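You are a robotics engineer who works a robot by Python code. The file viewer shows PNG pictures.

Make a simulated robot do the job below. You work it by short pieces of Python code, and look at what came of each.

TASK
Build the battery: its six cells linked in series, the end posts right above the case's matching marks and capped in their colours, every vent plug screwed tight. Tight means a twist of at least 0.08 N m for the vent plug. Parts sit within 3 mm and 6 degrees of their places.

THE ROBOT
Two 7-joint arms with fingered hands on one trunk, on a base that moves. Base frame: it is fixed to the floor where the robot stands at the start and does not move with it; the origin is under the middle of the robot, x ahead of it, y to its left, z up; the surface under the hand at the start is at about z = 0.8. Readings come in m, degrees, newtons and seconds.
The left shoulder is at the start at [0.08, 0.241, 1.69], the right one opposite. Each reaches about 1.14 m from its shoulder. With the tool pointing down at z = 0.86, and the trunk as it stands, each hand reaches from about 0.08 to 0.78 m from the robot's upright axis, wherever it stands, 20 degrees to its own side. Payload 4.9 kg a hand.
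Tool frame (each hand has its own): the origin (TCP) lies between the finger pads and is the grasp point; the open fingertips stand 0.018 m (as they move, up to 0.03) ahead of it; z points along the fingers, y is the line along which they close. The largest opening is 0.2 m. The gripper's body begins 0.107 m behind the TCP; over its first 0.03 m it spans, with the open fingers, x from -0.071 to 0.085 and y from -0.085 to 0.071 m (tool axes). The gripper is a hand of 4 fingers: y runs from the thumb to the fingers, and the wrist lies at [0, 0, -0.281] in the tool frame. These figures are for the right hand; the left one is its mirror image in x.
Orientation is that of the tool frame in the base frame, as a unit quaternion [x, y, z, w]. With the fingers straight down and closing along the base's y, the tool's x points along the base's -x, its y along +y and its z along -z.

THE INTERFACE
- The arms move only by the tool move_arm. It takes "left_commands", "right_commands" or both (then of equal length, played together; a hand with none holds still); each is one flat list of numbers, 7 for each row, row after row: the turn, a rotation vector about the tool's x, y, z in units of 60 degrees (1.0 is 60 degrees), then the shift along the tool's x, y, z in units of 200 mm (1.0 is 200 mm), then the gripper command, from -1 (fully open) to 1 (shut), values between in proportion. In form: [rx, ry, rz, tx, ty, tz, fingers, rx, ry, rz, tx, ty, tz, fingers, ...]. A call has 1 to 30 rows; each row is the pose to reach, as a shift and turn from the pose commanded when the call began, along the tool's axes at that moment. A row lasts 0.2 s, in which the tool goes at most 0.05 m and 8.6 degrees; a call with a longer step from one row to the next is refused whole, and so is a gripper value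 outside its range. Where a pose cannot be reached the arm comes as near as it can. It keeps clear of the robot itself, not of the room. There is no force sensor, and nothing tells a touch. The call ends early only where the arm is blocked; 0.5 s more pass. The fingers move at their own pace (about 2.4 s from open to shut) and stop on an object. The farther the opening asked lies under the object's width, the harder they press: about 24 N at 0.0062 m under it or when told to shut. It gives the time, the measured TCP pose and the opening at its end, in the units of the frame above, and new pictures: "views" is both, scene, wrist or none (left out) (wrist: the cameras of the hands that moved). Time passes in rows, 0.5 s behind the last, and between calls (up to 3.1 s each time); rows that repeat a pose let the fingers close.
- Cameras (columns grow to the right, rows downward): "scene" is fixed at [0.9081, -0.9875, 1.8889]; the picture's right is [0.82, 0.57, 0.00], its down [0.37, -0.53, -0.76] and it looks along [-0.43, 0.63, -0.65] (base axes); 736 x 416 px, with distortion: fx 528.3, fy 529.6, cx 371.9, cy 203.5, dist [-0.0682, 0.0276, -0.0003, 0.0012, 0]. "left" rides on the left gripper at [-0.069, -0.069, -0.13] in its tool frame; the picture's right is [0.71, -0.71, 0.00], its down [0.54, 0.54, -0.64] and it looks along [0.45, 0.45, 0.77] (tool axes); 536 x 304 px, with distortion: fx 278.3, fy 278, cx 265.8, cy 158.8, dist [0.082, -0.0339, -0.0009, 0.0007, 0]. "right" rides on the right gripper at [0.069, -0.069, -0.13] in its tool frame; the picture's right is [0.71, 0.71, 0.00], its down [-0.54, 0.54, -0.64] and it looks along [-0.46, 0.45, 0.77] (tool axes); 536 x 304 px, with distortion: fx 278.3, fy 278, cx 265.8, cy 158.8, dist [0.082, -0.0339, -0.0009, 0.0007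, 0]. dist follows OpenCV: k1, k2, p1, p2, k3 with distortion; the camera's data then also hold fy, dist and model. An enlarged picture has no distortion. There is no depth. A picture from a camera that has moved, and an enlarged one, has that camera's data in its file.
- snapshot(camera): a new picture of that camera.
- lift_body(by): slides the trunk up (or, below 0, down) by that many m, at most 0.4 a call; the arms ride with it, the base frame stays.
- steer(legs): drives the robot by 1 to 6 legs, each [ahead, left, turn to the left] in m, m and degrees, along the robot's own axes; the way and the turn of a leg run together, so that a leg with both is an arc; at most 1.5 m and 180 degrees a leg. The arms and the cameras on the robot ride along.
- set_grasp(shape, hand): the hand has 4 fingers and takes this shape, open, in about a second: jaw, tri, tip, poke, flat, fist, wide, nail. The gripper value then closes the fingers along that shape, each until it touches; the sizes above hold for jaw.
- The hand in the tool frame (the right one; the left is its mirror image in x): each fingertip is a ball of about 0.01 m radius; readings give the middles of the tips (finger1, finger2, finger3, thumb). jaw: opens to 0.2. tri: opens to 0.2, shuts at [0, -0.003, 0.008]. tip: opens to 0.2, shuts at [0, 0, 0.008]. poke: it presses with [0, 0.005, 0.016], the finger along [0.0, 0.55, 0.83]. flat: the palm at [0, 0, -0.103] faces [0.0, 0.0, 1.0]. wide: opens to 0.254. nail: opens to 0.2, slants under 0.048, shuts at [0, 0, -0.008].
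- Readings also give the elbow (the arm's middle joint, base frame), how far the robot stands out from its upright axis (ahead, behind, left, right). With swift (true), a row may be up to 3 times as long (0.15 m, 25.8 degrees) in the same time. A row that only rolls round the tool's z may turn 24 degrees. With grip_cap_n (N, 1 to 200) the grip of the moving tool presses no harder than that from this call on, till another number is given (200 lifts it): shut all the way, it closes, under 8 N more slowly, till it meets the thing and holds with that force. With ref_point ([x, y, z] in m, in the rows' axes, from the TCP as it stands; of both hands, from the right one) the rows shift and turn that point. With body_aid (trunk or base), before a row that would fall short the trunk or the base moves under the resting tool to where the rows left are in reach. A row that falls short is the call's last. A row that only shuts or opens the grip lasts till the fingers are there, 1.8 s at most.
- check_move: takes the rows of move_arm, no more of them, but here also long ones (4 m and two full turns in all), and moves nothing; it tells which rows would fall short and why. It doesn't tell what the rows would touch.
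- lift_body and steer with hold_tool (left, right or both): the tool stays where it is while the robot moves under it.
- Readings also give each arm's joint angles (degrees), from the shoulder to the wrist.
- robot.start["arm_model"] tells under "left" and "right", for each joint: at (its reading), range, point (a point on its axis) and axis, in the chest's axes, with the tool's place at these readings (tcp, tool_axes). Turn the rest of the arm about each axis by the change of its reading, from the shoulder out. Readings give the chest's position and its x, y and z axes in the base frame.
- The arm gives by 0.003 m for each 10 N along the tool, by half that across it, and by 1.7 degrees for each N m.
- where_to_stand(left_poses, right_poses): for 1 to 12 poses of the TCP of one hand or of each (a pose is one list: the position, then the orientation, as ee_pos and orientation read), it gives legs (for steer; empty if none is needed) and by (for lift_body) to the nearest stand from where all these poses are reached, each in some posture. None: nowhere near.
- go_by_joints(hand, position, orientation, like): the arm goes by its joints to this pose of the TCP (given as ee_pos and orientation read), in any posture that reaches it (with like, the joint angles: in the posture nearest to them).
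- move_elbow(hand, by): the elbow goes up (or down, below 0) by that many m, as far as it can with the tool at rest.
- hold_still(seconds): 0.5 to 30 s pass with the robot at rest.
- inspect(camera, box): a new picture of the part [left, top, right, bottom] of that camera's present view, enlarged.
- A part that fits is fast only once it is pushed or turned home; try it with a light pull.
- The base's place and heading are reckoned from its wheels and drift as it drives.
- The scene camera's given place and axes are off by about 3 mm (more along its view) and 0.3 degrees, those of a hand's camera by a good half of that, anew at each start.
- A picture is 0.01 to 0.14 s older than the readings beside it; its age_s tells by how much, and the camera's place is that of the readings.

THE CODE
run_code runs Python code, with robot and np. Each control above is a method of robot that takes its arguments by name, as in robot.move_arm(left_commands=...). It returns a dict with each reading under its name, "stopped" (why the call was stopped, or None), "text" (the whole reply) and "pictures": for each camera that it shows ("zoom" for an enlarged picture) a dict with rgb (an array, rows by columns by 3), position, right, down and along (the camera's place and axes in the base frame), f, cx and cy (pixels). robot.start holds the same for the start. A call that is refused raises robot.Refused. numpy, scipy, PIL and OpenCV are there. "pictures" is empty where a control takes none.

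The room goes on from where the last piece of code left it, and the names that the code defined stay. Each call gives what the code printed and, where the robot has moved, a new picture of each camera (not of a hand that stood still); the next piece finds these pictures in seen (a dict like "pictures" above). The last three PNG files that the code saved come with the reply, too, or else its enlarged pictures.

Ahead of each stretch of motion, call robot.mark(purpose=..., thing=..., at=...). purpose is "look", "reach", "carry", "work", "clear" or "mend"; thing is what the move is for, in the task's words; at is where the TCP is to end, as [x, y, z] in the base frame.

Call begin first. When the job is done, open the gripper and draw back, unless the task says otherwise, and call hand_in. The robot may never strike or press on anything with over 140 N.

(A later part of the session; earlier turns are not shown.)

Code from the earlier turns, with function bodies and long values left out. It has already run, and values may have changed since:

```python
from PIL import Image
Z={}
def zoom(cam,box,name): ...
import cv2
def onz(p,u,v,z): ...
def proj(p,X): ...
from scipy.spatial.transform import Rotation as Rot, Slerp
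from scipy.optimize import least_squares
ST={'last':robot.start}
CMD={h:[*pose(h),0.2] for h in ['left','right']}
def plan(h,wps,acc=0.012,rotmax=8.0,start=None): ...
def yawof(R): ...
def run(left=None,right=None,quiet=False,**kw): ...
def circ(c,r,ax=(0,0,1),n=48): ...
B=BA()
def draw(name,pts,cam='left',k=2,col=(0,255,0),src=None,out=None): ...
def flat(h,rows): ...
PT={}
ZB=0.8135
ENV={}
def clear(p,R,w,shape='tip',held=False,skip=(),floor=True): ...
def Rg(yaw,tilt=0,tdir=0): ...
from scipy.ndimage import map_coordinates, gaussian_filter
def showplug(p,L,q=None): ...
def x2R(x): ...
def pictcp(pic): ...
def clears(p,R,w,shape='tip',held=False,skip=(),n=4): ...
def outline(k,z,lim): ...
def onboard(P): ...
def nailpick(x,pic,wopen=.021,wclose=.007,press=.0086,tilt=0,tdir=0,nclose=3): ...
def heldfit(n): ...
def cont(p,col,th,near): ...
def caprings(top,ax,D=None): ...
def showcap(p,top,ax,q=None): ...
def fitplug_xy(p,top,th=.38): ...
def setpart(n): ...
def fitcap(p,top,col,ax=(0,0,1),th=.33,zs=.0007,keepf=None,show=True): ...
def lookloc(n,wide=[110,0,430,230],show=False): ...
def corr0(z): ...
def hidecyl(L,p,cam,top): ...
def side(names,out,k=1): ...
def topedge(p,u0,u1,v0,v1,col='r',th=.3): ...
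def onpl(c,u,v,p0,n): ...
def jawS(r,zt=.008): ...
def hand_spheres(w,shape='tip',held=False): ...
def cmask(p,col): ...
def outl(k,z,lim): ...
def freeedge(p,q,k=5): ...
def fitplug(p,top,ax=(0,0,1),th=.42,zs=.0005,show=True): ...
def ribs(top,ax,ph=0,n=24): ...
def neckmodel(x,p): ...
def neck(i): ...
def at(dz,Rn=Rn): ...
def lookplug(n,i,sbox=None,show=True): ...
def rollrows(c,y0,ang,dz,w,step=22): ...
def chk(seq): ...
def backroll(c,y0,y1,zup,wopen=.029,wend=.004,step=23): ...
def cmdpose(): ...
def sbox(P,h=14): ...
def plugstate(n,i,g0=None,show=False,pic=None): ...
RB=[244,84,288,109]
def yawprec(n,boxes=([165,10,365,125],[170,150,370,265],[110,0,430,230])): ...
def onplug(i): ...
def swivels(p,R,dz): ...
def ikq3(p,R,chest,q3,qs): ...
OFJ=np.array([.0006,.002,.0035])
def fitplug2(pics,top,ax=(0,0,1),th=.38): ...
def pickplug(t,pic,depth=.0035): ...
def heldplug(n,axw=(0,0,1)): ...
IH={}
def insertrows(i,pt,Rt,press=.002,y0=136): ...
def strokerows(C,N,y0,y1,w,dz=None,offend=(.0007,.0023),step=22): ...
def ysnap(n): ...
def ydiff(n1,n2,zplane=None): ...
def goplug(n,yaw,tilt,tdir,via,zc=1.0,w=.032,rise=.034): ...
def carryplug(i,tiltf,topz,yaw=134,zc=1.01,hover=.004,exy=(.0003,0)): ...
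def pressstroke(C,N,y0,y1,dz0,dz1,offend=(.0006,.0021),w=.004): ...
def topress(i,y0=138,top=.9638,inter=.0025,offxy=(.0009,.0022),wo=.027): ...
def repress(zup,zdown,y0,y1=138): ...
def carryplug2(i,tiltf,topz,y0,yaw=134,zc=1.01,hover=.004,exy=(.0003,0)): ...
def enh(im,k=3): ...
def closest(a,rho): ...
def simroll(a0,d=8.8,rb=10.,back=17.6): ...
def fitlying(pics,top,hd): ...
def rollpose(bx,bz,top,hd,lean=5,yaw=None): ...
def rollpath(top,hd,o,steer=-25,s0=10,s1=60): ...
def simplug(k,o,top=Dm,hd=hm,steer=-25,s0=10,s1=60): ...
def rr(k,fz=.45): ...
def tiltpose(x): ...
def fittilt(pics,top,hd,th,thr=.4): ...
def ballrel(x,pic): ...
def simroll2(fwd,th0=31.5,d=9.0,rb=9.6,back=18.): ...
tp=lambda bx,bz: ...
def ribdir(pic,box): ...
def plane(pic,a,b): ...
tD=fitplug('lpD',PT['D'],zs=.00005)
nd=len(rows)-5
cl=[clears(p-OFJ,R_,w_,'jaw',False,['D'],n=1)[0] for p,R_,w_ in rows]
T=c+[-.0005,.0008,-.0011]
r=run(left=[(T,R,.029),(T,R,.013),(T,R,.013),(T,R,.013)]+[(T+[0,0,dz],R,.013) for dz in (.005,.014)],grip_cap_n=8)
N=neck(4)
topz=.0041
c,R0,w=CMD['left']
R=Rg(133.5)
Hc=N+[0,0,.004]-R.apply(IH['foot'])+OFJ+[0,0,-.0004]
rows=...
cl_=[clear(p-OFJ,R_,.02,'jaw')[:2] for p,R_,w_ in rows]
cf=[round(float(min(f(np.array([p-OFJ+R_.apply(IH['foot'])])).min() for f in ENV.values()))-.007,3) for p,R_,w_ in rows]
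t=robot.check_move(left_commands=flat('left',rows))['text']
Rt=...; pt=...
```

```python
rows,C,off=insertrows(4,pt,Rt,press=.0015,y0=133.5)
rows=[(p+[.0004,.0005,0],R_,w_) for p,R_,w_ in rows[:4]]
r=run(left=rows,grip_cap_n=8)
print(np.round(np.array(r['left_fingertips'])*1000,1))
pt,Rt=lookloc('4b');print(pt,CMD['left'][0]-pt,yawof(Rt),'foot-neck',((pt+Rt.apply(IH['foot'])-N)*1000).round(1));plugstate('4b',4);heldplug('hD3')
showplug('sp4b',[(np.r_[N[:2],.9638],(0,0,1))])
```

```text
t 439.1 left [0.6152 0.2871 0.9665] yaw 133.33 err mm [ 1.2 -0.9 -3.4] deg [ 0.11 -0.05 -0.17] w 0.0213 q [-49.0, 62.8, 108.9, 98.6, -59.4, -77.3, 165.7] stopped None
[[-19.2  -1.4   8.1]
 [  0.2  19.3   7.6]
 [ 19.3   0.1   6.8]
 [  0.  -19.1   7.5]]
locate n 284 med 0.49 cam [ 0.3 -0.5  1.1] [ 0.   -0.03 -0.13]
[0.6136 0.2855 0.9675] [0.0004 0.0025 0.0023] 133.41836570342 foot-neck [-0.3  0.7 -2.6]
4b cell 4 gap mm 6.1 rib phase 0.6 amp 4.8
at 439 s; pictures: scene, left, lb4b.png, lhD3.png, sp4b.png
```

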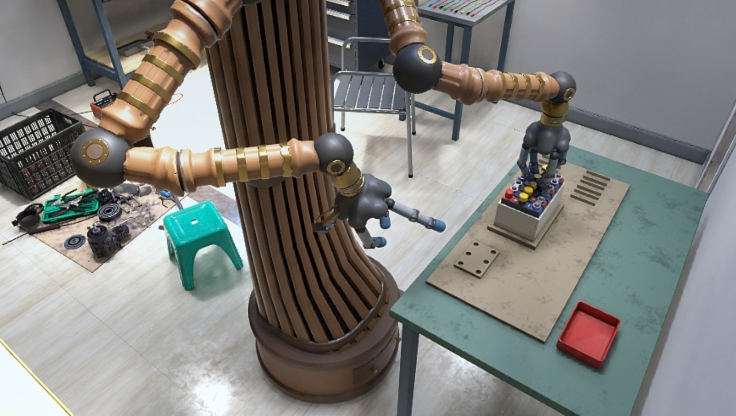

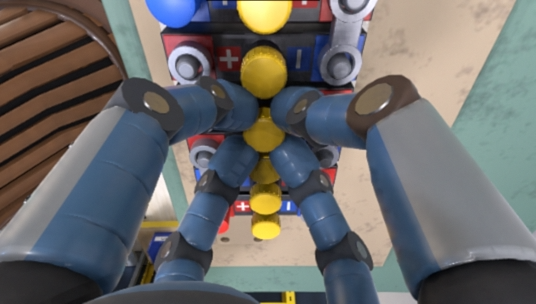

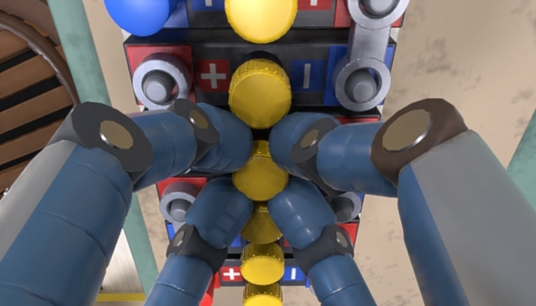

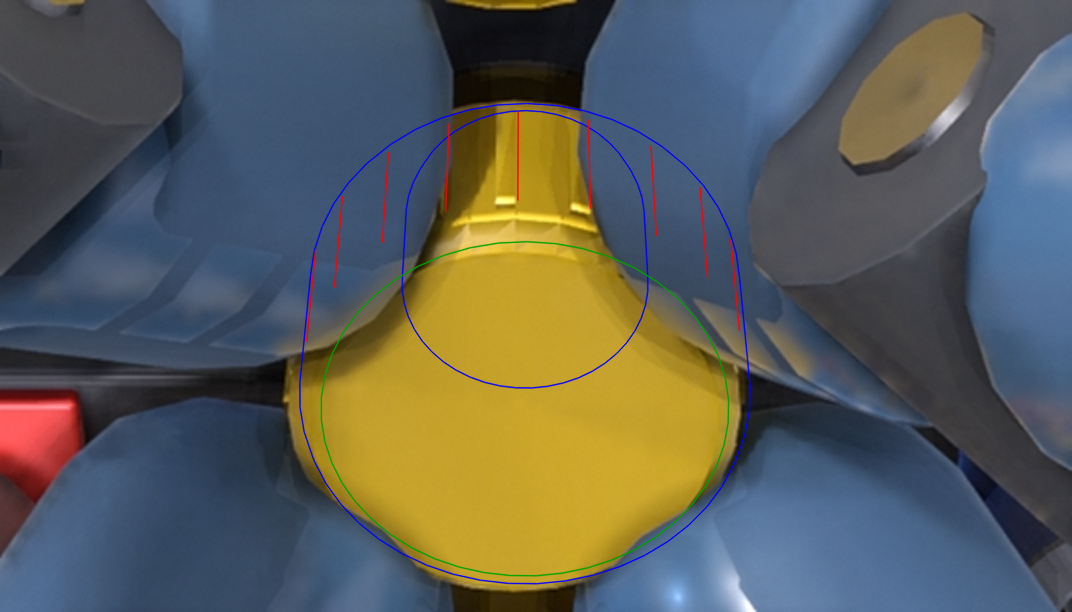

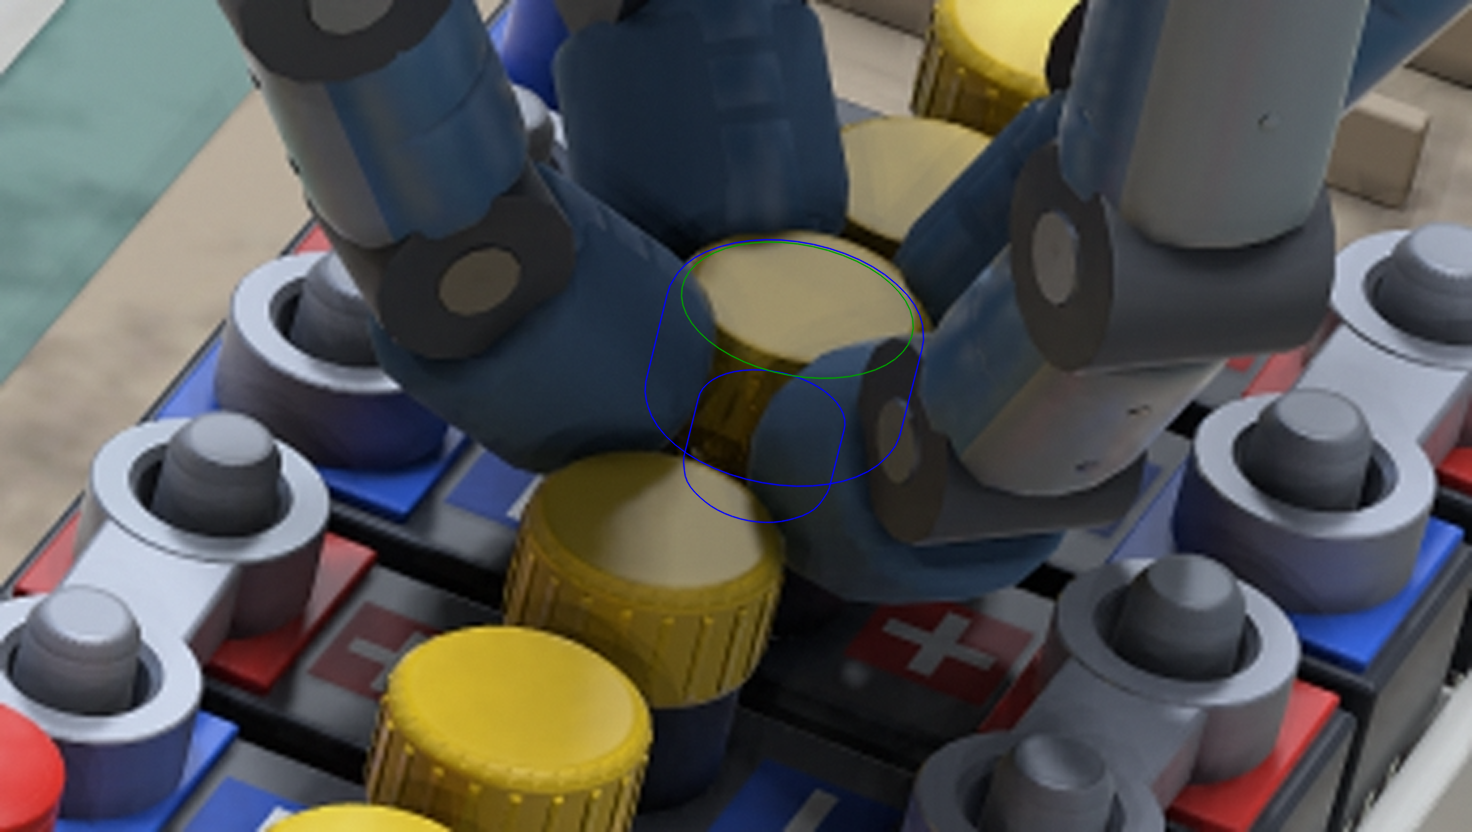

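```python
rows=topress(4,y0=142,offxy=(.0009,.0024))
c,R0,w=CMD['left'];sl=Slerp([0,1],Rot.concatenate([R0,Rg(142)]))
rows=[(p,sl(f),w_) for (p,R_,w_),f in zip(rows,(0,0,.2,.5,.8,1,1,1))];P4=rows[-1][0].copy()
t=robot.check_move(left_commands=flat('left',rows))['text'];print(t[:60])
if t.startswith('every'):
    robot.mark(purpose='reach',thing='vent plug of cell 4',at=[float(v) for v in P4])
    r=run(left=rows)
    print(np.round(np.array(r['left_fingertips'])*1000,1))
    pt,Rt=lookloc('4c');print(pt,CMD['left'][0]-pt,yawof(Rt),((pt-N)*1000).round(1));plugstate('4c',4);zoom('left',RB,'lr4c')
    showplug('sp4c',[(np.r_[N[:2],.9638],(0,0,1))])
    print(robot.check_move(left_commands=flat('left',pressstroke(P4,N,142,-241,-.003,-.007)))['text'][:200].split('\n')[0])
```

```text
[(0.9699, 0.027, (0.7, 'plug4')), (0.9739, 0.027, (0.8, 'plug4')), (0.9809, 0.027, (2.4, 'plug4')), (0.9872, 0.024, (5.3, 'plug4')), (0.9882, 0.014, (3.7, 'plug4')), (0.9882, 0.004, (2.9, 'plug4')), (0.9857, 0.004, (0.4, 'plug4')), (0.9827, 0.004, (-2.6, 'plug4'))]
every row is in reach
left fingertips at the last pose, as n
t 441.7 left [0.6163 0.2859 0.9815] yaw 141.93 err mm [ 1.6 -1.4 -1.2] deg [-0.   -0.36 -0.07] w 0.0066 q [-47.9, 66.6, 110.3, 100.0, -62.0, -75.7, 172.0] stopped None
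[[-12.   -1.4   6.8]
 [ -0.6  11.7   7. ]
 [ 11.5  -0.2   7.9]
 [ -0.4 -13.6   7.7]]
locate n 269 med 0.42 cam [-0.1  0.4 -0.3] [-0.03 -0.02 -0.3 ]
[0.6153 0.2859 0.9818] [-0.0007  0.0014  0.0009] 142.1834751982791 [ 1.6  1.  37.3]
4c cell 4 gap mm 8.2 rib phase 12.7 amp 2.2
every row is in reach
at 442 s; pictures: scene, left, lb4c.png, lr4c.png, sp4c.png
```

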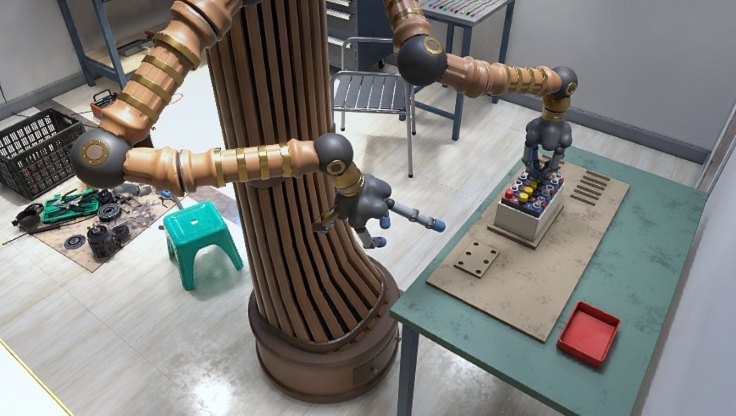

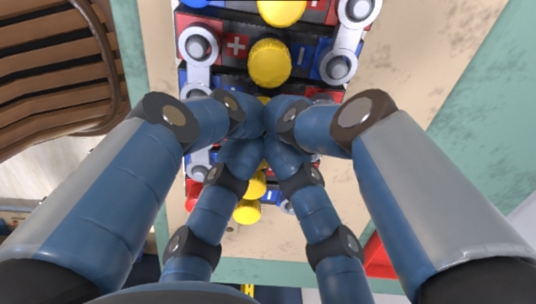

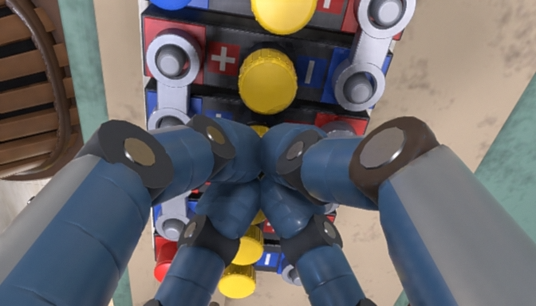

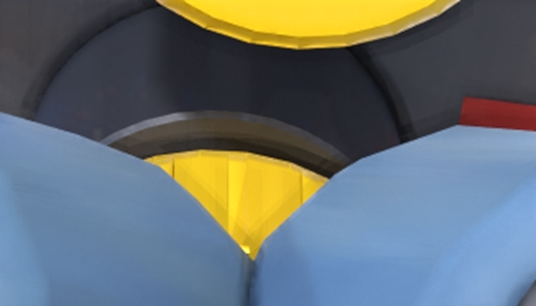

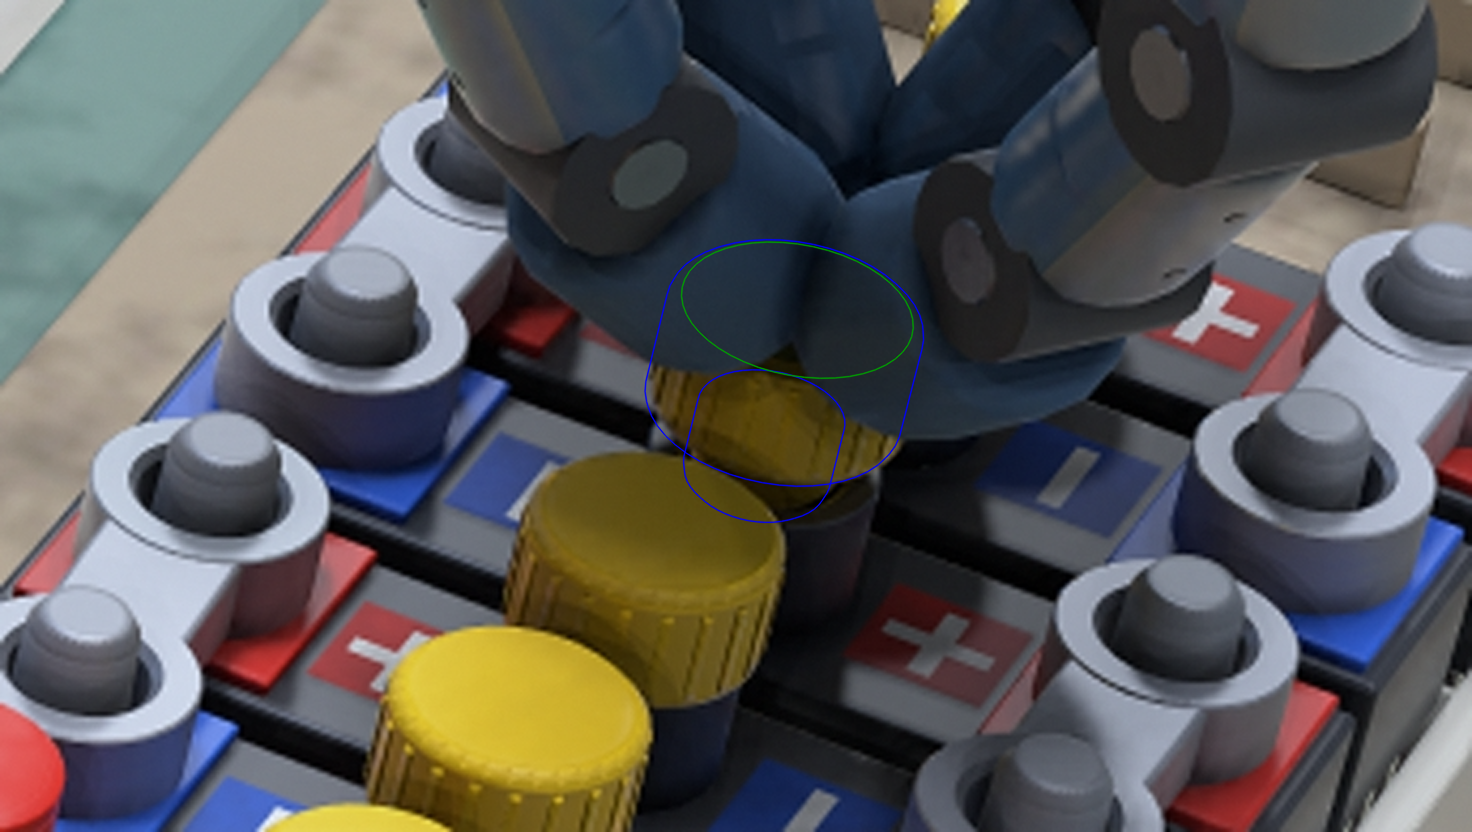

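```python
rows=pressstroke(P4,N,142,-240,-.0022,-.0032,offend=(.0003,.0022))
robot.mark(purpose='work',thing='vent plug of cell 4',at=[float(v) for v in rows[-1][0]])
r=run(left=rows)
print(np.round(np.array(r['left_fingertips'])*1000,1))
pt,Rt=lookloc('4d');print(pt,CMD['left'][0]-pt,yawof(Rt),((pt-N)*1000).round(1));g=plugstate('4d',4);zoom('left',RB,'lr4d');ysnap('4d');side(['lr4c','lr4d'],'cmp0')
if .9770<pt[2]<.9802 and not r['stopped'] and 'short' not in r['text']:
    rows=repress(.9865,.9785,-240,142);n=len(rows)
    rows=[(p+np.array([.0006,.0011,0])*min(1,k/(n-4)),R_,w_) for k,(p,R_,w_) in enumerate(rows)];P4b=rows[-1][0].copy()
    robot.mark(purpose='reach',thing='vent plug of cell 4',at=[float(v) for v in P4b])
    r=run(left=rows)
    print(np.round(np.array(r['left_fingertips'])*1000,1))
    pt,Rt=lookloc('4e');print(pt,CMD['left'][0]-pt,yawof(Rt),((pt-N)*1000).round(1));plugstate('4e',4);zoom('left',RB,'lr4e');side(['lr4c','lr4d','lr4e'],'cmp0')
```

```text
t 445.9 left [0.617  0.2875 0.9776] yaw 120.00 err mm [2.9 0.4 0.3] deg [-0.23 -0.4  -0.  ] w 0.0071 q [-26.2, 14.7, 37.6, 99.4, -9.1, -110.6, -163.6] stopped None
[[-10.5  -1.    7.3]
 [  0.3   9.5   7.3]
 [ 12.6  -0.2   8.2]
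 [ -0.4 -13.6   7.7]]
locate n 255 med 0.32 cam [-0.2  0.4 -0.3] [-0.42 -0.01 -0.22]
[0.615  0.2855 0.9776] [-0.0009  0.0016 -0.0003] 120.40161336808298 [ 1.2  0.6 33.1]
4d cell 4 gap mm 4.9 rib phase 5.3 amp 1.2
t 450.7 left [0.6146 0.2868 0.9785] yaw 141.93 err mm [-0.1 -1.4  0. ] deg [-0.   -0.36 -0.07] w 0.0071 q [-47.4, 67.0, 111.1, 99.4, -62.3, -74.7, 171.9] stopped None
[[-10.5  -1.    7.3]
 [  0.3   9.5   7.3]
 [ 10.7  -1.4   7.7]
 [  0.3 -11.3   6.6]]
locate n 252 med 0.43 cam [-1.1  0.5  0.3] [-0.03 -0.04 -0.29]
[0.6153 0.2862 0.9784] [-0.0006  0.002   0.0001] 142.23440571072288 [ 1.5  1.3 33.8]
4e cell 4 gap mm 4.55 rib phase 7.0 amp 0.6
at 451 s; pictures: scene, left, sp4e.png, lr4e.png, cmp0.png
```

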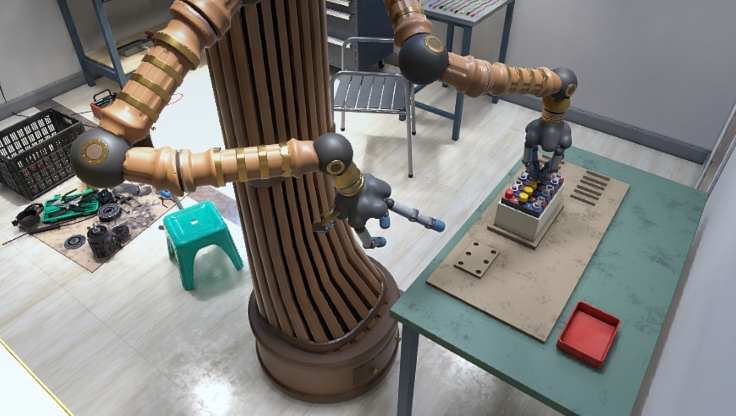

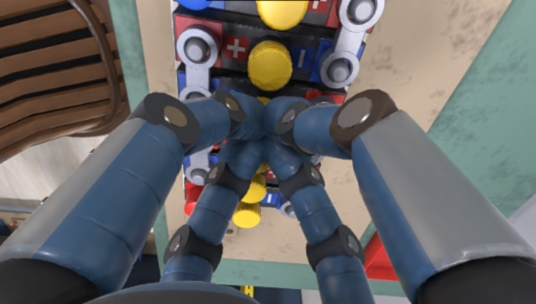

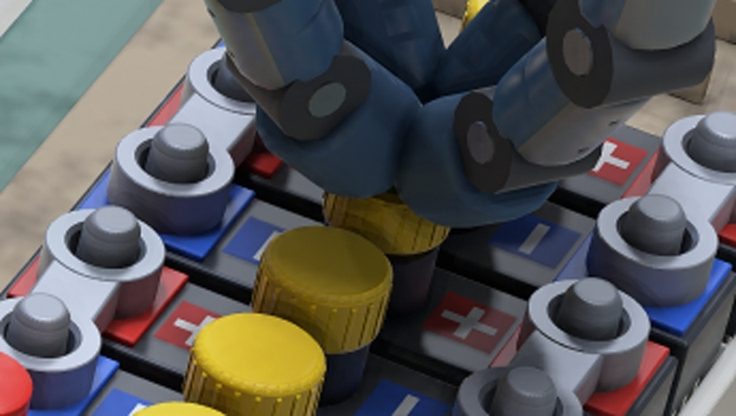

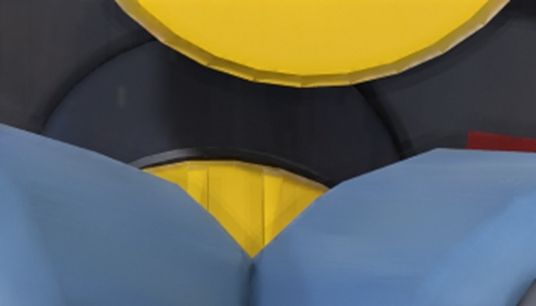

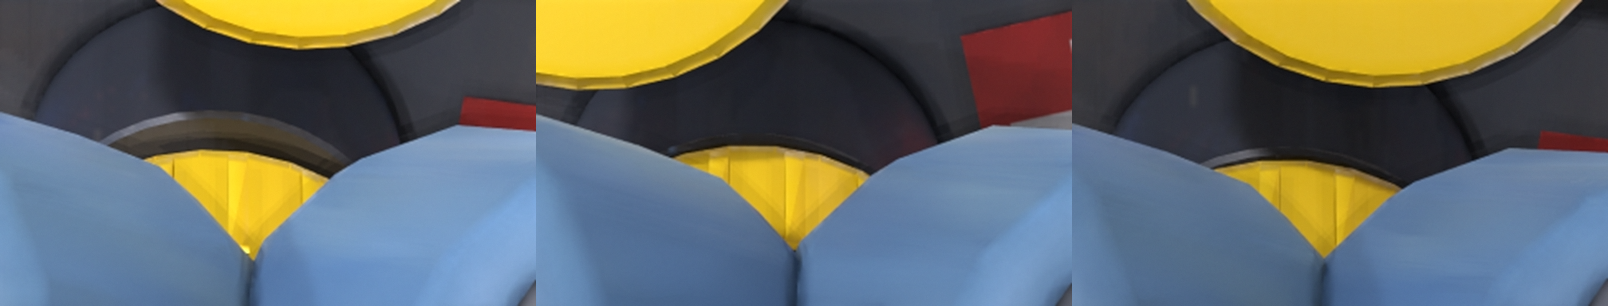

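```python
rows=pressstroke(P4b,N,142,-240,-.0018,-.0048,offend=(.0003,.0022))
robot.mark(purpose='work',thing='vent plug of cell 4',at=[float(v) for v in rows[-1][0]])
r=run(left=rows)
print(np.round(np.array(r['left_fingertips'])*1000,1))
ysnap('4f');ydiff('4f','4d')
pt,Rt=lookloc('4f');print(pt,CMD['left'][0]-pt,yawof(Rt),((pt-N)*1000).round(1));plugstate('4f',4);zoom('left',RB,'lr4f');side(['lr4e','lr4f'],'cmp0')
```

```text
t 454.8 left [0.6177 0.2849 0.976 ] yaw 120.36 err mm [ 3.6 -2.2  4.1] deg [-0.15 -0.71  0.35] w 0.0071 q [-27.3, 14.8, 38.9, 99.1, -9.4, -109.8, -163.7] stopped None
[[-10.5  -1.    7.3]
 [ -0.1   9.3   7.3]
 [  9.9  -2.4   6.4]
 [  0.3 -11.3   6.6]]
n 77 rot deg [-0.15   0.182 -0.008] shift mm [-1.5   0.18  2.78] med 0.23 -> twist N m 0.004
locate n 259 med 0.35 cam [-1.1 -0.6 -0.2] [-0.03 -0.03 -0.33]
[0.6163 0.2852 0.9749] [-0.0022  0.0019 -0.003 ] 120.54734238795241 [ 2.5  0.3 30.4]
4f cell 4 gap mm 1.65 rib phase 15.4 amp 1.6
at 455 s; pictures: scene, left, sp4f.png, lr4f.png, cmp0.png
```

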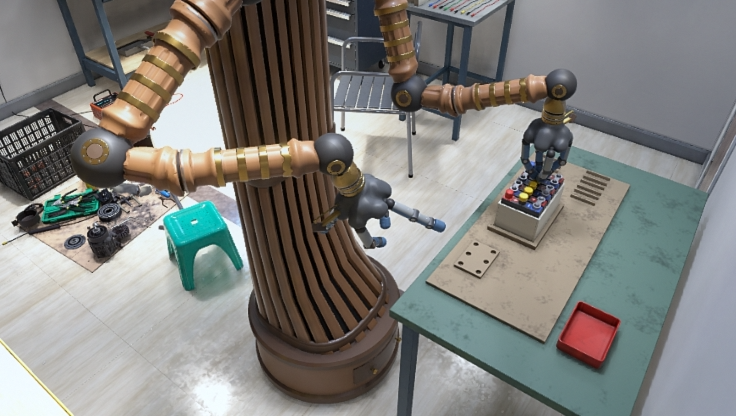

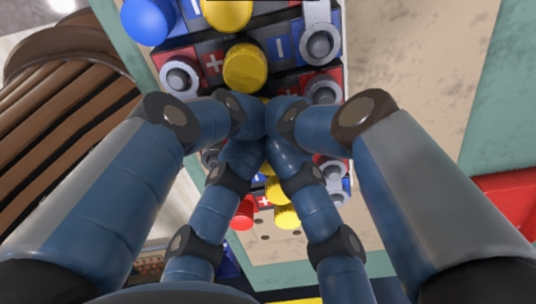

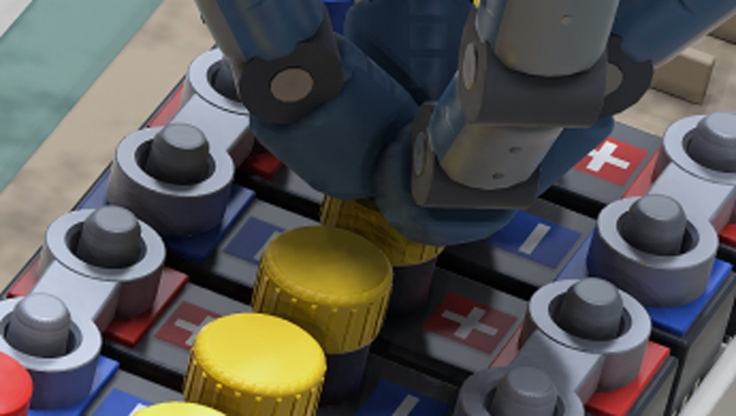

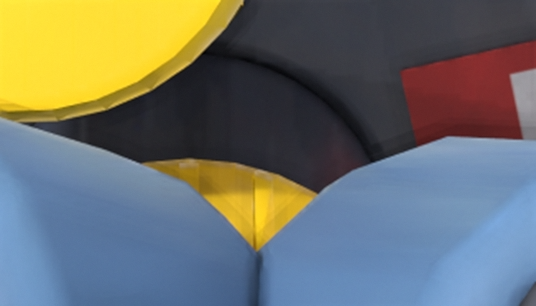

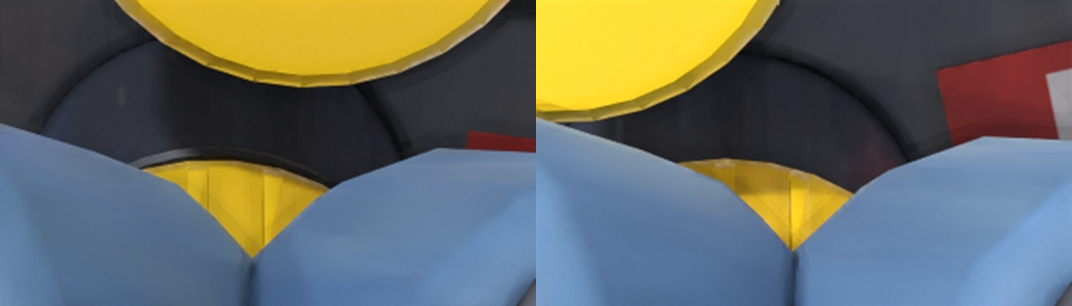

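```python
def depthpt(c,u):
    for z,ok in ((.957,lambda X:min(np.hypot(*(X-neck(i))[:2]) for i in range(1,7))<.0125),(.938,lambda X:abs(X[0]-.614)<.058 and abs(X[1]-.269)<.1),(.92,lambda X:abs(X[0]-.614)<.064 and abs(X[1]-.269)<.108),(ZB,lambda X:onboard([X[:2]])>0),(.8,lambda X:.47<X[0]<1.05 and -.3<X[1]<.8),(0,lambda X:True)):
        X=onz(c,*u,z)
        if ok(X): return X,z
def pdiff(A,Bn,dyaw=0,w=.006,dp=(0,0,0),show=None,boot=True):
    """hand's rotation from picture set A to set Bn; dyaw and dp: the commanded change, used to pre-warp"""
    P1=[];P2=[];K=[];ZZ=[];p0=pictcp(A[0])[0]
    for k,(n1,n2) in enumerate(zip(A,Bn)):
        a,b=[cv2.cvtColor(np.ascontiguousarray(Z[n]['rgb']),cv2.COLOR_RGB2GRAY).astype(np.float32) for n in (n1,n2)]
        a,b=[(128+200*(gaussian_filter(np.log(v+12),.8)-gaussian_filter(np.log(v+12),10))).clip(0,255).astype(np.uint8) for v in (a,b)]
        pts=cv2.goodFeaturesToTrack(a,250,.03,6);c=B.cam(n1,'left');pr=pictcp(n1);S,_=hand_spheres(w,'jaw');Xh=pr[0]+pr[1].apply(S[:,:3]);keep=[];XX=[];zz=[]
        for u in pts[:,0]:
            X,z=depthpt(c,u);o=np.array(c['position']);d=X-o;L=np.linalg.norm(d);d/=L;t=(Xh-o)@d;d2=((Xh-o)**2).sum(1)-t*t
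            if ((d2<(S[:,3]+.005)**2)&(t>.02)).any() or L>3: continue
            keep.append(u);XX.append(X);zz.append(z)
        if not keep: continue
        keep=np.array(keep,np.float32);XX=np.array(XX);g=proj(c,p0+Rot.from_euler('z',-dyaw,degrees=True).apply(XX-p0-dp)).astype(np.float32)
        q,st,er=cv2.calcOpticalFlowPyrLK(a,b,keep[:,None],g[:,None].copy(),winSize=(13,13),maxLevel=2,flags=cv2.OPTFLOW_USE_INITIAL_FLOW);q=q[:,0];m=(st[:,0]>0)&(er[:,0]<14)
        P1+=list(XX[m]);P2+=list(q[m]-keep[m]);K+=[k]*m.sum();ZZ+=list(np.array(zz)[m])
    P1=np.array(P1);P2=np.array(P2);K=np.array(K);ZZ=np.array(ZZ);cs=[B.cam(n,'left') for n in A]
    def f(x,I):
        X=p0+Rot.from_rotvec(x[:3]).inv().apply(P1[I]-p0-x[3:]);o=np.zeros((len(I),2))
        for k in set(K[I]): m=K[I]==k;o[m]=proj(cs[k],X[m])-proj(cs[k],P1[I][m])
        return (o-P2[I]).ravel()
    x0=np.r_[0,0,np.radians(dyaw),dp];I=np.arange(len(P1));r_=least_squares(f,x0,args=(I,),loss='cauchy',f_scale=1,x_scale=.001);r_=least_squares(f,r_.x,args=(I,),loss='cauchy',f_scale=.25,x_scale=.001)
    rs=np.random.RandomState(0);bs=[least_squares(f,r_.x,args=(rs.choice(I,len(I)),),loss='cauchy',f_scale=.25,x_scale=.001).x[2] for _ in range(12)]
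    print(A[0],'->',Bn[0],'n',len(P1),{float(z):int((ZZ==z).sum()) for z in set(ZZ)},'rot',np.degrees(r_.x[:3]).round(2),'shift',(r_.x[3:]*1000).round(1),'med',np.median(np.abs(r_.fun)).round(2),'extra yaw',round(np.degrees(r_.x[2])-dyaw,2),'+-',round(np.degrees(np.std(bs)),2));return r_.x
Y=lambda n:[f'yw{n}_{k}' for k in range(4)]
pdiff(Y('5w'),Y('5v'),w=.03);pdiff(Y('4d'),Y('4f'),dp=(.001,0,-.003));pdiff(['lb4d'],['lb4f'],dp=(.001,0,-.003));pdiff(['lb2d'],['lb2f'],dp=(0,0,-.004));pdiff(['lb6d'],['lb6f'],dp=(.002,-.002,-.003))
pdiff(['lb1c'],['lb1e'],-2,w=.022,dp=(0,0,.009));pdiff(Y('6q'),Y('6i'),3,w=.026,dp=(0,-.002,.004));pdiff(Y('6q'),Y('6p'),0,w=.026);pdiff(Y('6q'),Y('6l'),1.5,w=.026);pdiff(['lb6d'],['lb6h'],4,dp=(0,0,-.003));pdiff(['lb2c'],['lb2e'],dp=(0,0,-.003));pdiff(['lb4c'],['lb4e'],dp=(0,0,-.003))
```

```text
yw5w_0 -> yw5v_0 n 127 {0.957: 14, 0.938: 76, 0.92: 11, 0.8135: 11, 0.0: 15} rot [-0.05 -0.08  0.53] shift [ 0.5  0.5 -1.4] med 0.18 extra yaw 0.53 +- 0.0
yw4d_0 -> yw4f_0 n 173 {0.938: 115, 0.957: 19, 0.0: 39} rot [ 0.08 -0.41  0.07] shift [ 1.3 -0.1 -2.8] med 0.2 extra yaw 0.07 +- 0.0
lb4d -> lb4f n 80 {0.938: 64, 0.0: 10, 0.957: 6} rot [ 0.08 -0.41  0.1 ] shift [ 1.4 -0.2 -2.8] med 0.12 extra yaw 0.1 +- 0.01
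lb2d -> lb2f n 86 {0.938: 62, 0.0: 14, 0.8135: 1, 0.957: 9} rot [-0.16 -0.18  0.47] shift [-1.1 -0.1 -4.6] med 0.21 extra yaw 0.47 +- 0.02
lb6d -> lb6f n 42 {0.92: 8, 0.0: 9, 0.8135: 12, 0.957: 2, 0.938: 11} rot [-0.36  0.01  0.4 ] shift [ 1.5 -2.3 -2.4] med 0.15 extra yaw 0.4 +- 0.02
lb1c -> lb1e n 59 {0.938: 41, 0.0: 12, 0.957: 6} rot [ 0.05  0.26 -1.27] shift [-0.4 -0.1  8.9] med 0.21 extra yaw 0.73 +- 0.05
yw6q_0 -> yw6i_0 n 64 {0.8135: 26, 0.92: 10, 0.957: 8, 0.0: 7, 0.938: 13} rot [-0.19 -0.31  3.32] shift [ 1.4 -1.7  4.9] med 0.25 extra yaw 0.32 +- 0.01
yw6q_0 -> yw6p_0 n 84 {0.8135: 27, 0.92: 10, 0.957: 7, 0.938: 27, 0.0: 13} rot [ 0.02 -0.18  0.16] shift [ 0.1 -0.6 -1.3] med 0.13 extra yaw 0.16 +- 0.0
yw6q_0 -> yw6l_0 n 76 {0.8135: 27, 0.92: 10, 0.957: 8, 0.938: 24, 0.0: 7} rot [0.16 0.2  1.58] shift [ 0.3 -1.6 -2. ] med 0.17 extra yaw 0.08 +- 0.01
lb6d -> lb6h n 36 {0.92: 8, 0.0: 6, 0.8135: 13, 0.957: 2, 0.938: 7} rot [-0.2  -0.19  4.25] shift [-0.  -0.6 -2.5] med 0.29 extra yaw 0.25 +- 0.04
lb2c -> lb2e n 91 {0.0: 14, 0.938: 70, 0.8135: 1, 0.957: 6} rot [-0.03 -0.01  0.11] shift [ 0.1 -1.6 -3.6] med 0.16 extra yaw 0.11 +- 0.02
lb4c -> lb4e n 100 {0.0: 16, 0.938: 80, 0.957: 4} rot [ 0.03 -0.03  0.06] shift [-0.1  0.1 -3.6] med 0.13 extra yaw 0.06 +- 0.01
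at 455 s; pictures: none, as the robot has not moved
```

```python
c,R,w=CMD['left'];c=c.copy();rows=[(c,Rg(-244),.004),(c,Rg(-248),.004)]
t=robot.check_move(left_commands=flat('left',rows))['text'];print(t[:100]);zoom('scene',sbox(N+[0,0,.006],12),'s4f')
if t.startswith('every'):
    r=run(left=rows)
    print(np.round(np.array(r['left_fingertips'])*1000,1))
    ysnap('4g');pdiff(Y('4f'),Y('4g'),-8);pdiff(Y('4d'),Y('4g'),-8,dp=(.001,0,-.003))
    zoom('left',RB,'lr4g');zoom('scene',sbox(N+[0,0,.006],12),'s4g');side(['lr4f','lr4g'],'cmp0')
    Image.fromarray(np.concatenate([cv2.resize(np.ascontiguousarray(Z[n]['rgb'][180:290,310:470]),None,fx=4,fy=4,interpolation=cv2.INTER_CUBIC) for n in ('s4f','s4g')],1)).save('cmp.png')
```

```text
every row is in reach
left fingertips at the last pose, as now bent (base frame): [[0.612, 0.297, 0.
t 455.5 left [0.6165 0.2861 0.9744] yaw 112.27 err mm [ 2.4 -1.   2.5] deg [ 0.13 -0.22  0.27] w 0.0071 q [-25.9, 14.8, 37.2, 98.8, -9.4, -110.0, -171.4] stopped None
[[-10.5  -1.    7.3]
 [ -0.1   9.3   7.3]
 [  9.9  -2.4   6.4]
 [  0.3 -11.3   6.6]]
yw4f_0 -> yw4g_0 n 85 {0.938: 62, 0.957: 5, 0.0: 18} rot [ 0.22 -0.   -7.92] shift [-0.3  0.1  0. ] med 0.64 extra yaw 0.08 +- 0.03
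yw4d_0 -> yw4g_0 n 58 {0.938: 36, 0.957: 4, 0.0: 18} rot [ 0.27 -0.44 -7.88] shift [ 1.3  0.  -2.8] med 0.6 extra yaw 0.12 +- 0.06
at 455 s; pictures: scene, left, s4g.png, cmp0.png, cmp.png
```

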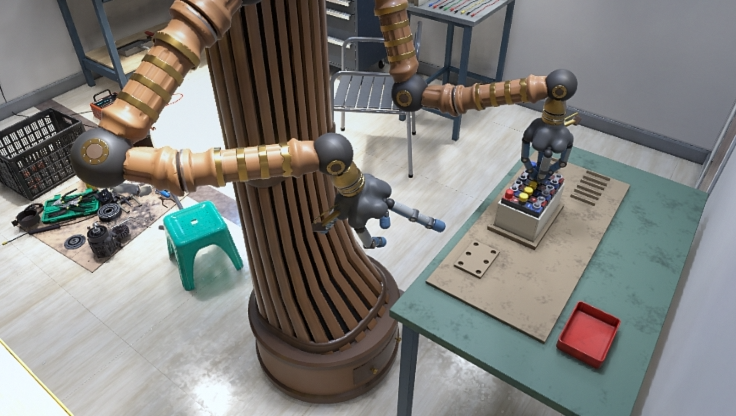

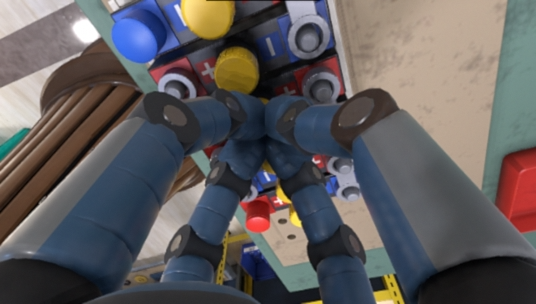

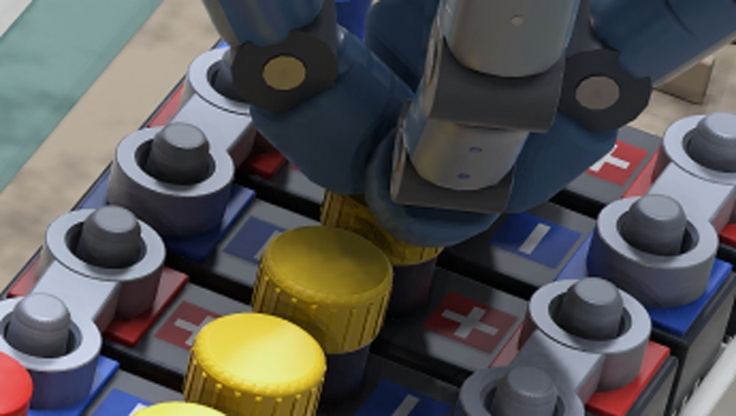

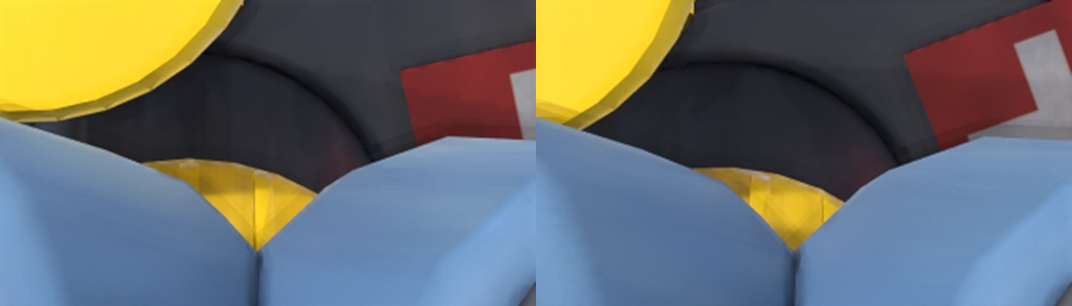

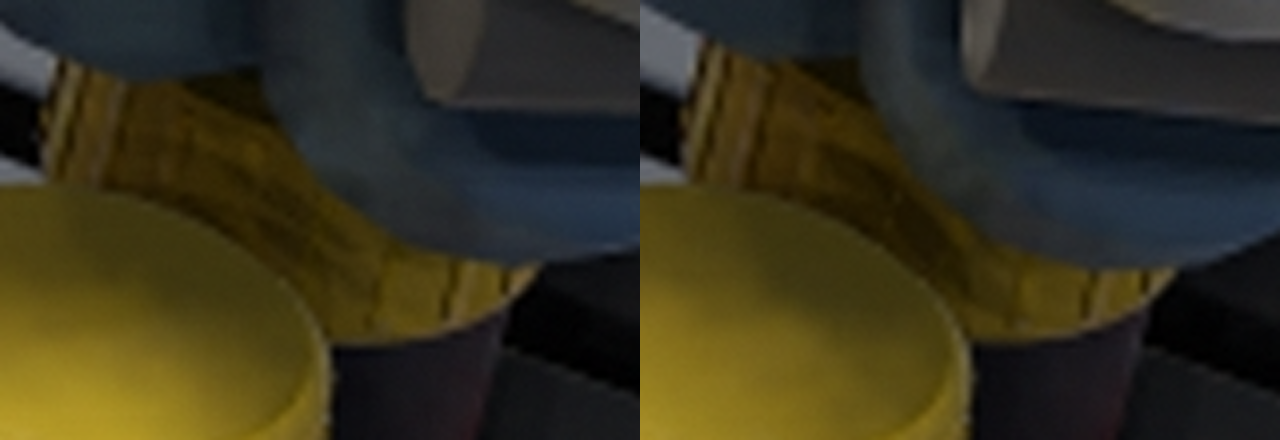

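```python
c=CMD['left'][0].copy();E=N[:2]+[.0002,.0024]
rows=[(np.r_[c[:2],.977],Rg(-248),.004),(np.r_[E,.982],Rg(-247),.009),(np.r_[E,.9825],Rg(-233),.009),(np.r_[E,.982],Rg(-219),.006),(np.r_[E,.980],Rg(-218),.006),(np.r_[E,.978],Rg(-218),.006),(np.r_[E,.9765],Rg(-218),.006)]
r=run(left=rows,grip_cap_n=10)
print(np.round(np.array(r['left_fingertips'])*1000,1))
pt,Rt=lookloc('4h');print(pt,CMD['left'][0]-pt,yawof(Rt),((pt-N)*1000).round(1));zoom('left',RB,'lr4h')
```

```text
t 457.3 left [0.6149 0.2859 0.9747] yaw 141.97 err mm [ 0.9 -1.4 -1.8] deg [ 0.07 -0.15 -0.03] w 0.0058 q [-28.6, 14.9, 40.5, 99.2, -10.1, -110.0, -142.5] stopped None
[[-14.3   0.1   9.3]
 [  0.1  13.    8.2]
 [ 12.4   0.3   9.2]
 [ -0.2 -13.2   9.1]]
locate n 257 med 0.38 cam [0.3 0.3 0.6] [-0.05  0.   -0.35]
[0.6139 0.2857 0.9748] [0.     0.0016 0.0017] 142.13714078351632 [ 0.2  0.8 30.3]
at 457 s; pictures: scene, left, la4h.png, lb4h.png, lr4h.png
```

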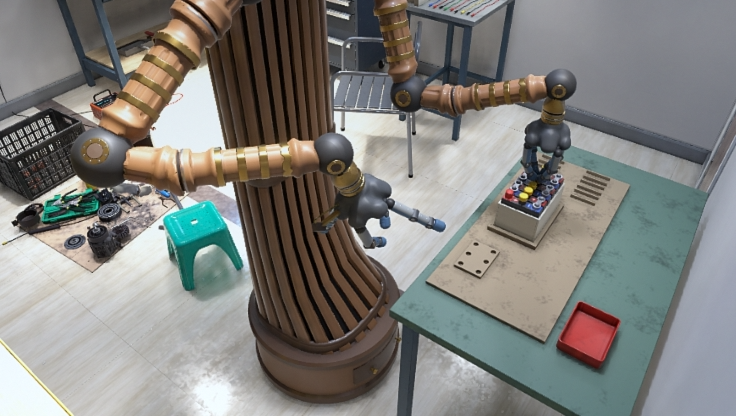

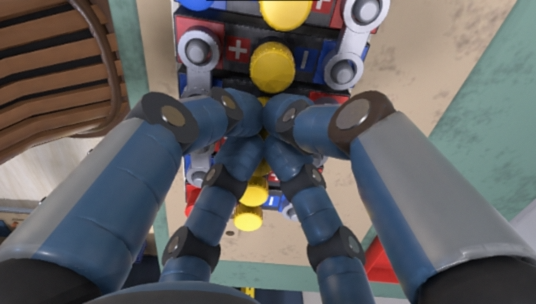

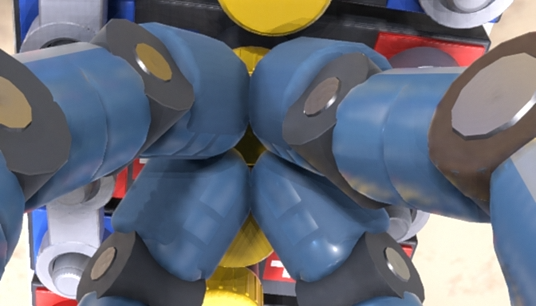

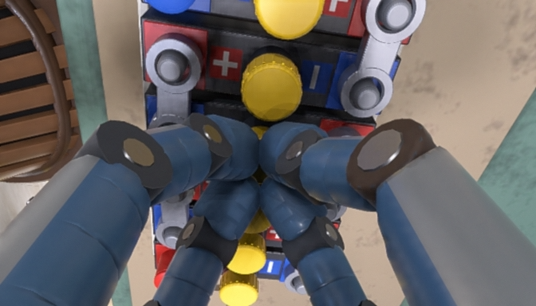

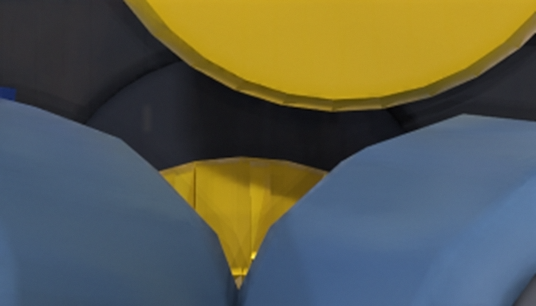

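```python
c=CMD['left'][0].copy();T=c+[-.0003,0,-.0052]
r=run(left=[(c+(T-c)*.6,Rg(-218),.006),(T,Rg(-219),.006)]+[(T,Rg(y),.006) for y in (-225,-232,-237,-240)])
print(np.round(np.array(r['left_fingertips'])*1000,1))
ysnap('4i');pdiff(Y('4d'),Y('4i'),0,dp=(0,0,-.003));pdiff(Y('4f'),Y('4i'),0)
zoom('left',RB,'lr4i');zoom('scene',sbox(N+[0,0,.006],12),'s4i');side(['lr4h','lr4i'],'cmp0')
Image.fromarray(np.concatenate([cv2.resize(np.ascontiguousarray(Z[n]['rgb'][180:290,310:470]),None,fx=4,fy=4,interpolation=cv2.INTER_CUBIC) for n in ('s4g','s4i')],1)).save('cmp.png')
```

```text
t 459.0 left [0.6142 0.2872 0.9739] yaw 120.10 err mm [ 0.5 -0.1  2.6] deg [ 0.04 -0.16  0.1 ] w 0.0075 q [-26.9, 14.6, 38.2, 99.0, -9.5, -110.0, -163.6] stopped None
[[-13.8   2.4   8. ]
 [  0.5  13.2   7.8]
 [ 13.8  -1.4   8.3]
 [ -0.1 -13.5   7.8]]
yw4d_0 -> yw4i_0 n 175 {0.938: 115, 0.957: 19, 0.0: 41} rot [ 0.34 -0.01 -0.13] shift [-1.2  0.2 -3.9] med 0.18 extra yaw -0.13 +- 0.0
yw4f_0 -> yw4i_0 n 208 {0.938: 142, 0.957: 25, 0.0: 41} rot [ 0.26  0.39 -0.2 ] shift [-2.6  0.3 -1.2] med 0.21 extra yaw -0.2 +- 0.0
at 459 s; pictures: scene, left, s4i.png, cmp0.png, cmp.png
```

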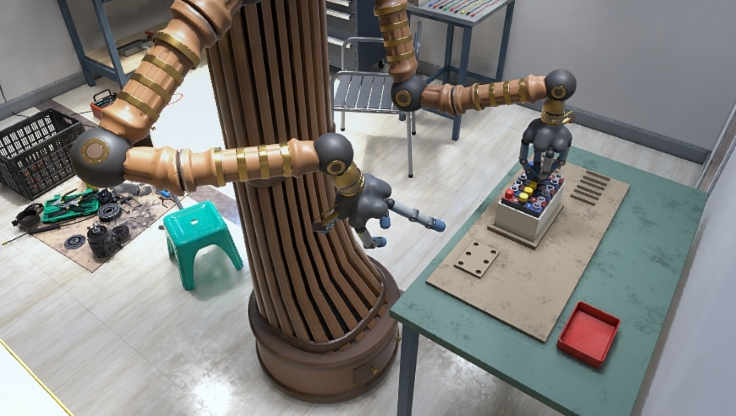

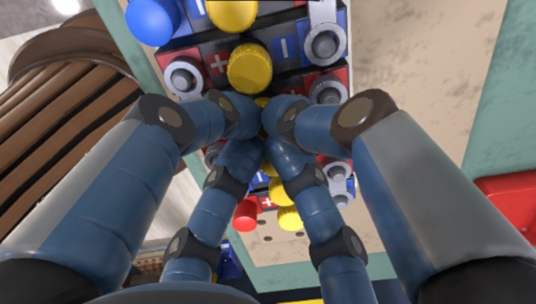

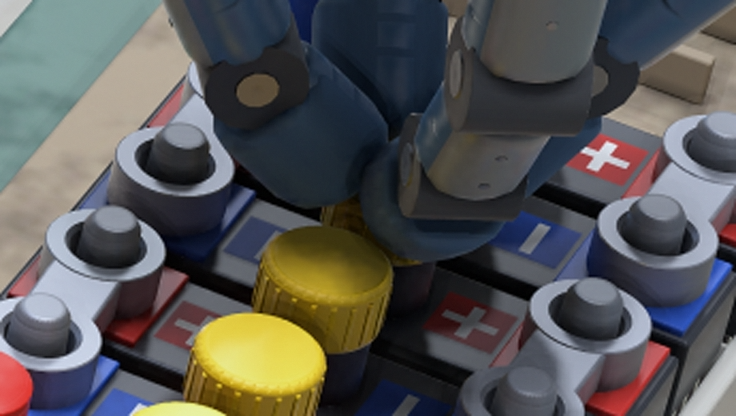

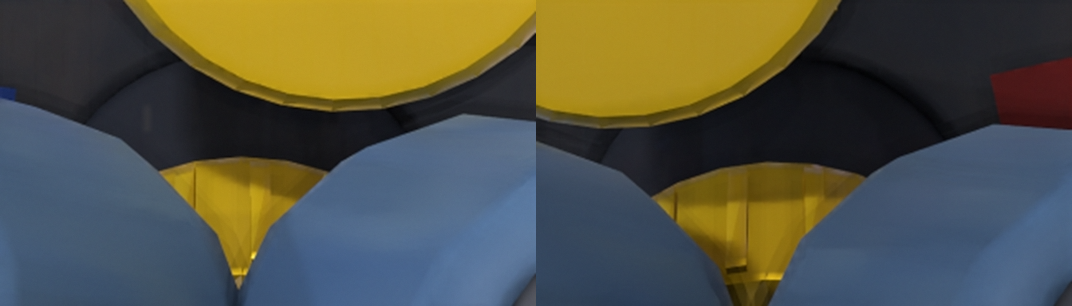

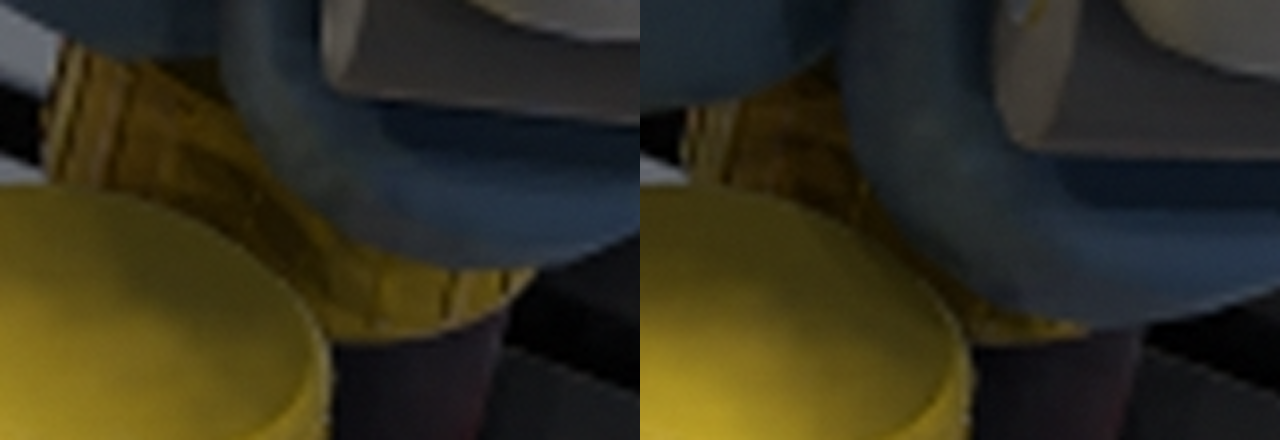

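```python
c=CMD['left'][0].copy()
r=run(left=[(c,Rg(-244),.006),(c,Rg(-248),.006)])
print(np.round(np.array(r['left_fingertips'])*1000,1))
ysnap('4j');pdiff(Y('4g'),Y('4j'),0,dp=(-.002,0,-.001));pdiff(Y('4i'),Y('4j'),-8)
zoom('left',RB,'lr4j');zoom('scene',sbox(N+[0,0,.006],12),'s4j');side(['lr4i','lr4j'],'cmp0')
Image.fromarray(np.concatenate([enh(Z[n]['rgb'][120:306,80:400],3) for n in ('lr4h','lr4i','lr4j')],0)).save('cmp.png')
```

```text
t 459.9 left [0.6138 0.2861 0.9731] yaw 112.02 err mm [ 0.1 -1.2  1.8] deg [ 0.35 -0.1   0.02] w 0.0063 q [-25.7, 14.3, 36.6, 99.0, -9.2, -110.1, -171.2] stopped None
[[-14.3   1.9   9.1]
 [  0.5  13.2   7.8]
 [ 13.    0.1   8. ]
 [ -0.1 -13.5   7.8]]
yw4g_0 -> yw4j_0 n 180 {0.938: 140, 0.957: 11, 0.92: 2, 0.0: 27} rot [ 0.18  0.23 -0.24] shift [-3.6  0.  -1. ] med 0.56 extra yaw -0.24 +- 0.01
yw4i_0 -> yw4j_0 n 78 {0.938: 57, 0.957: 3, 0.0: 18} rot [ 0.08 -0.13 -8.02] shift [-1.2 -0.   0.2] med 0.78 extra yaw -0.02 +- 0.04
at 460 s; pictures: scene, left, s4j.png, cmp0.png, cmp.png
```

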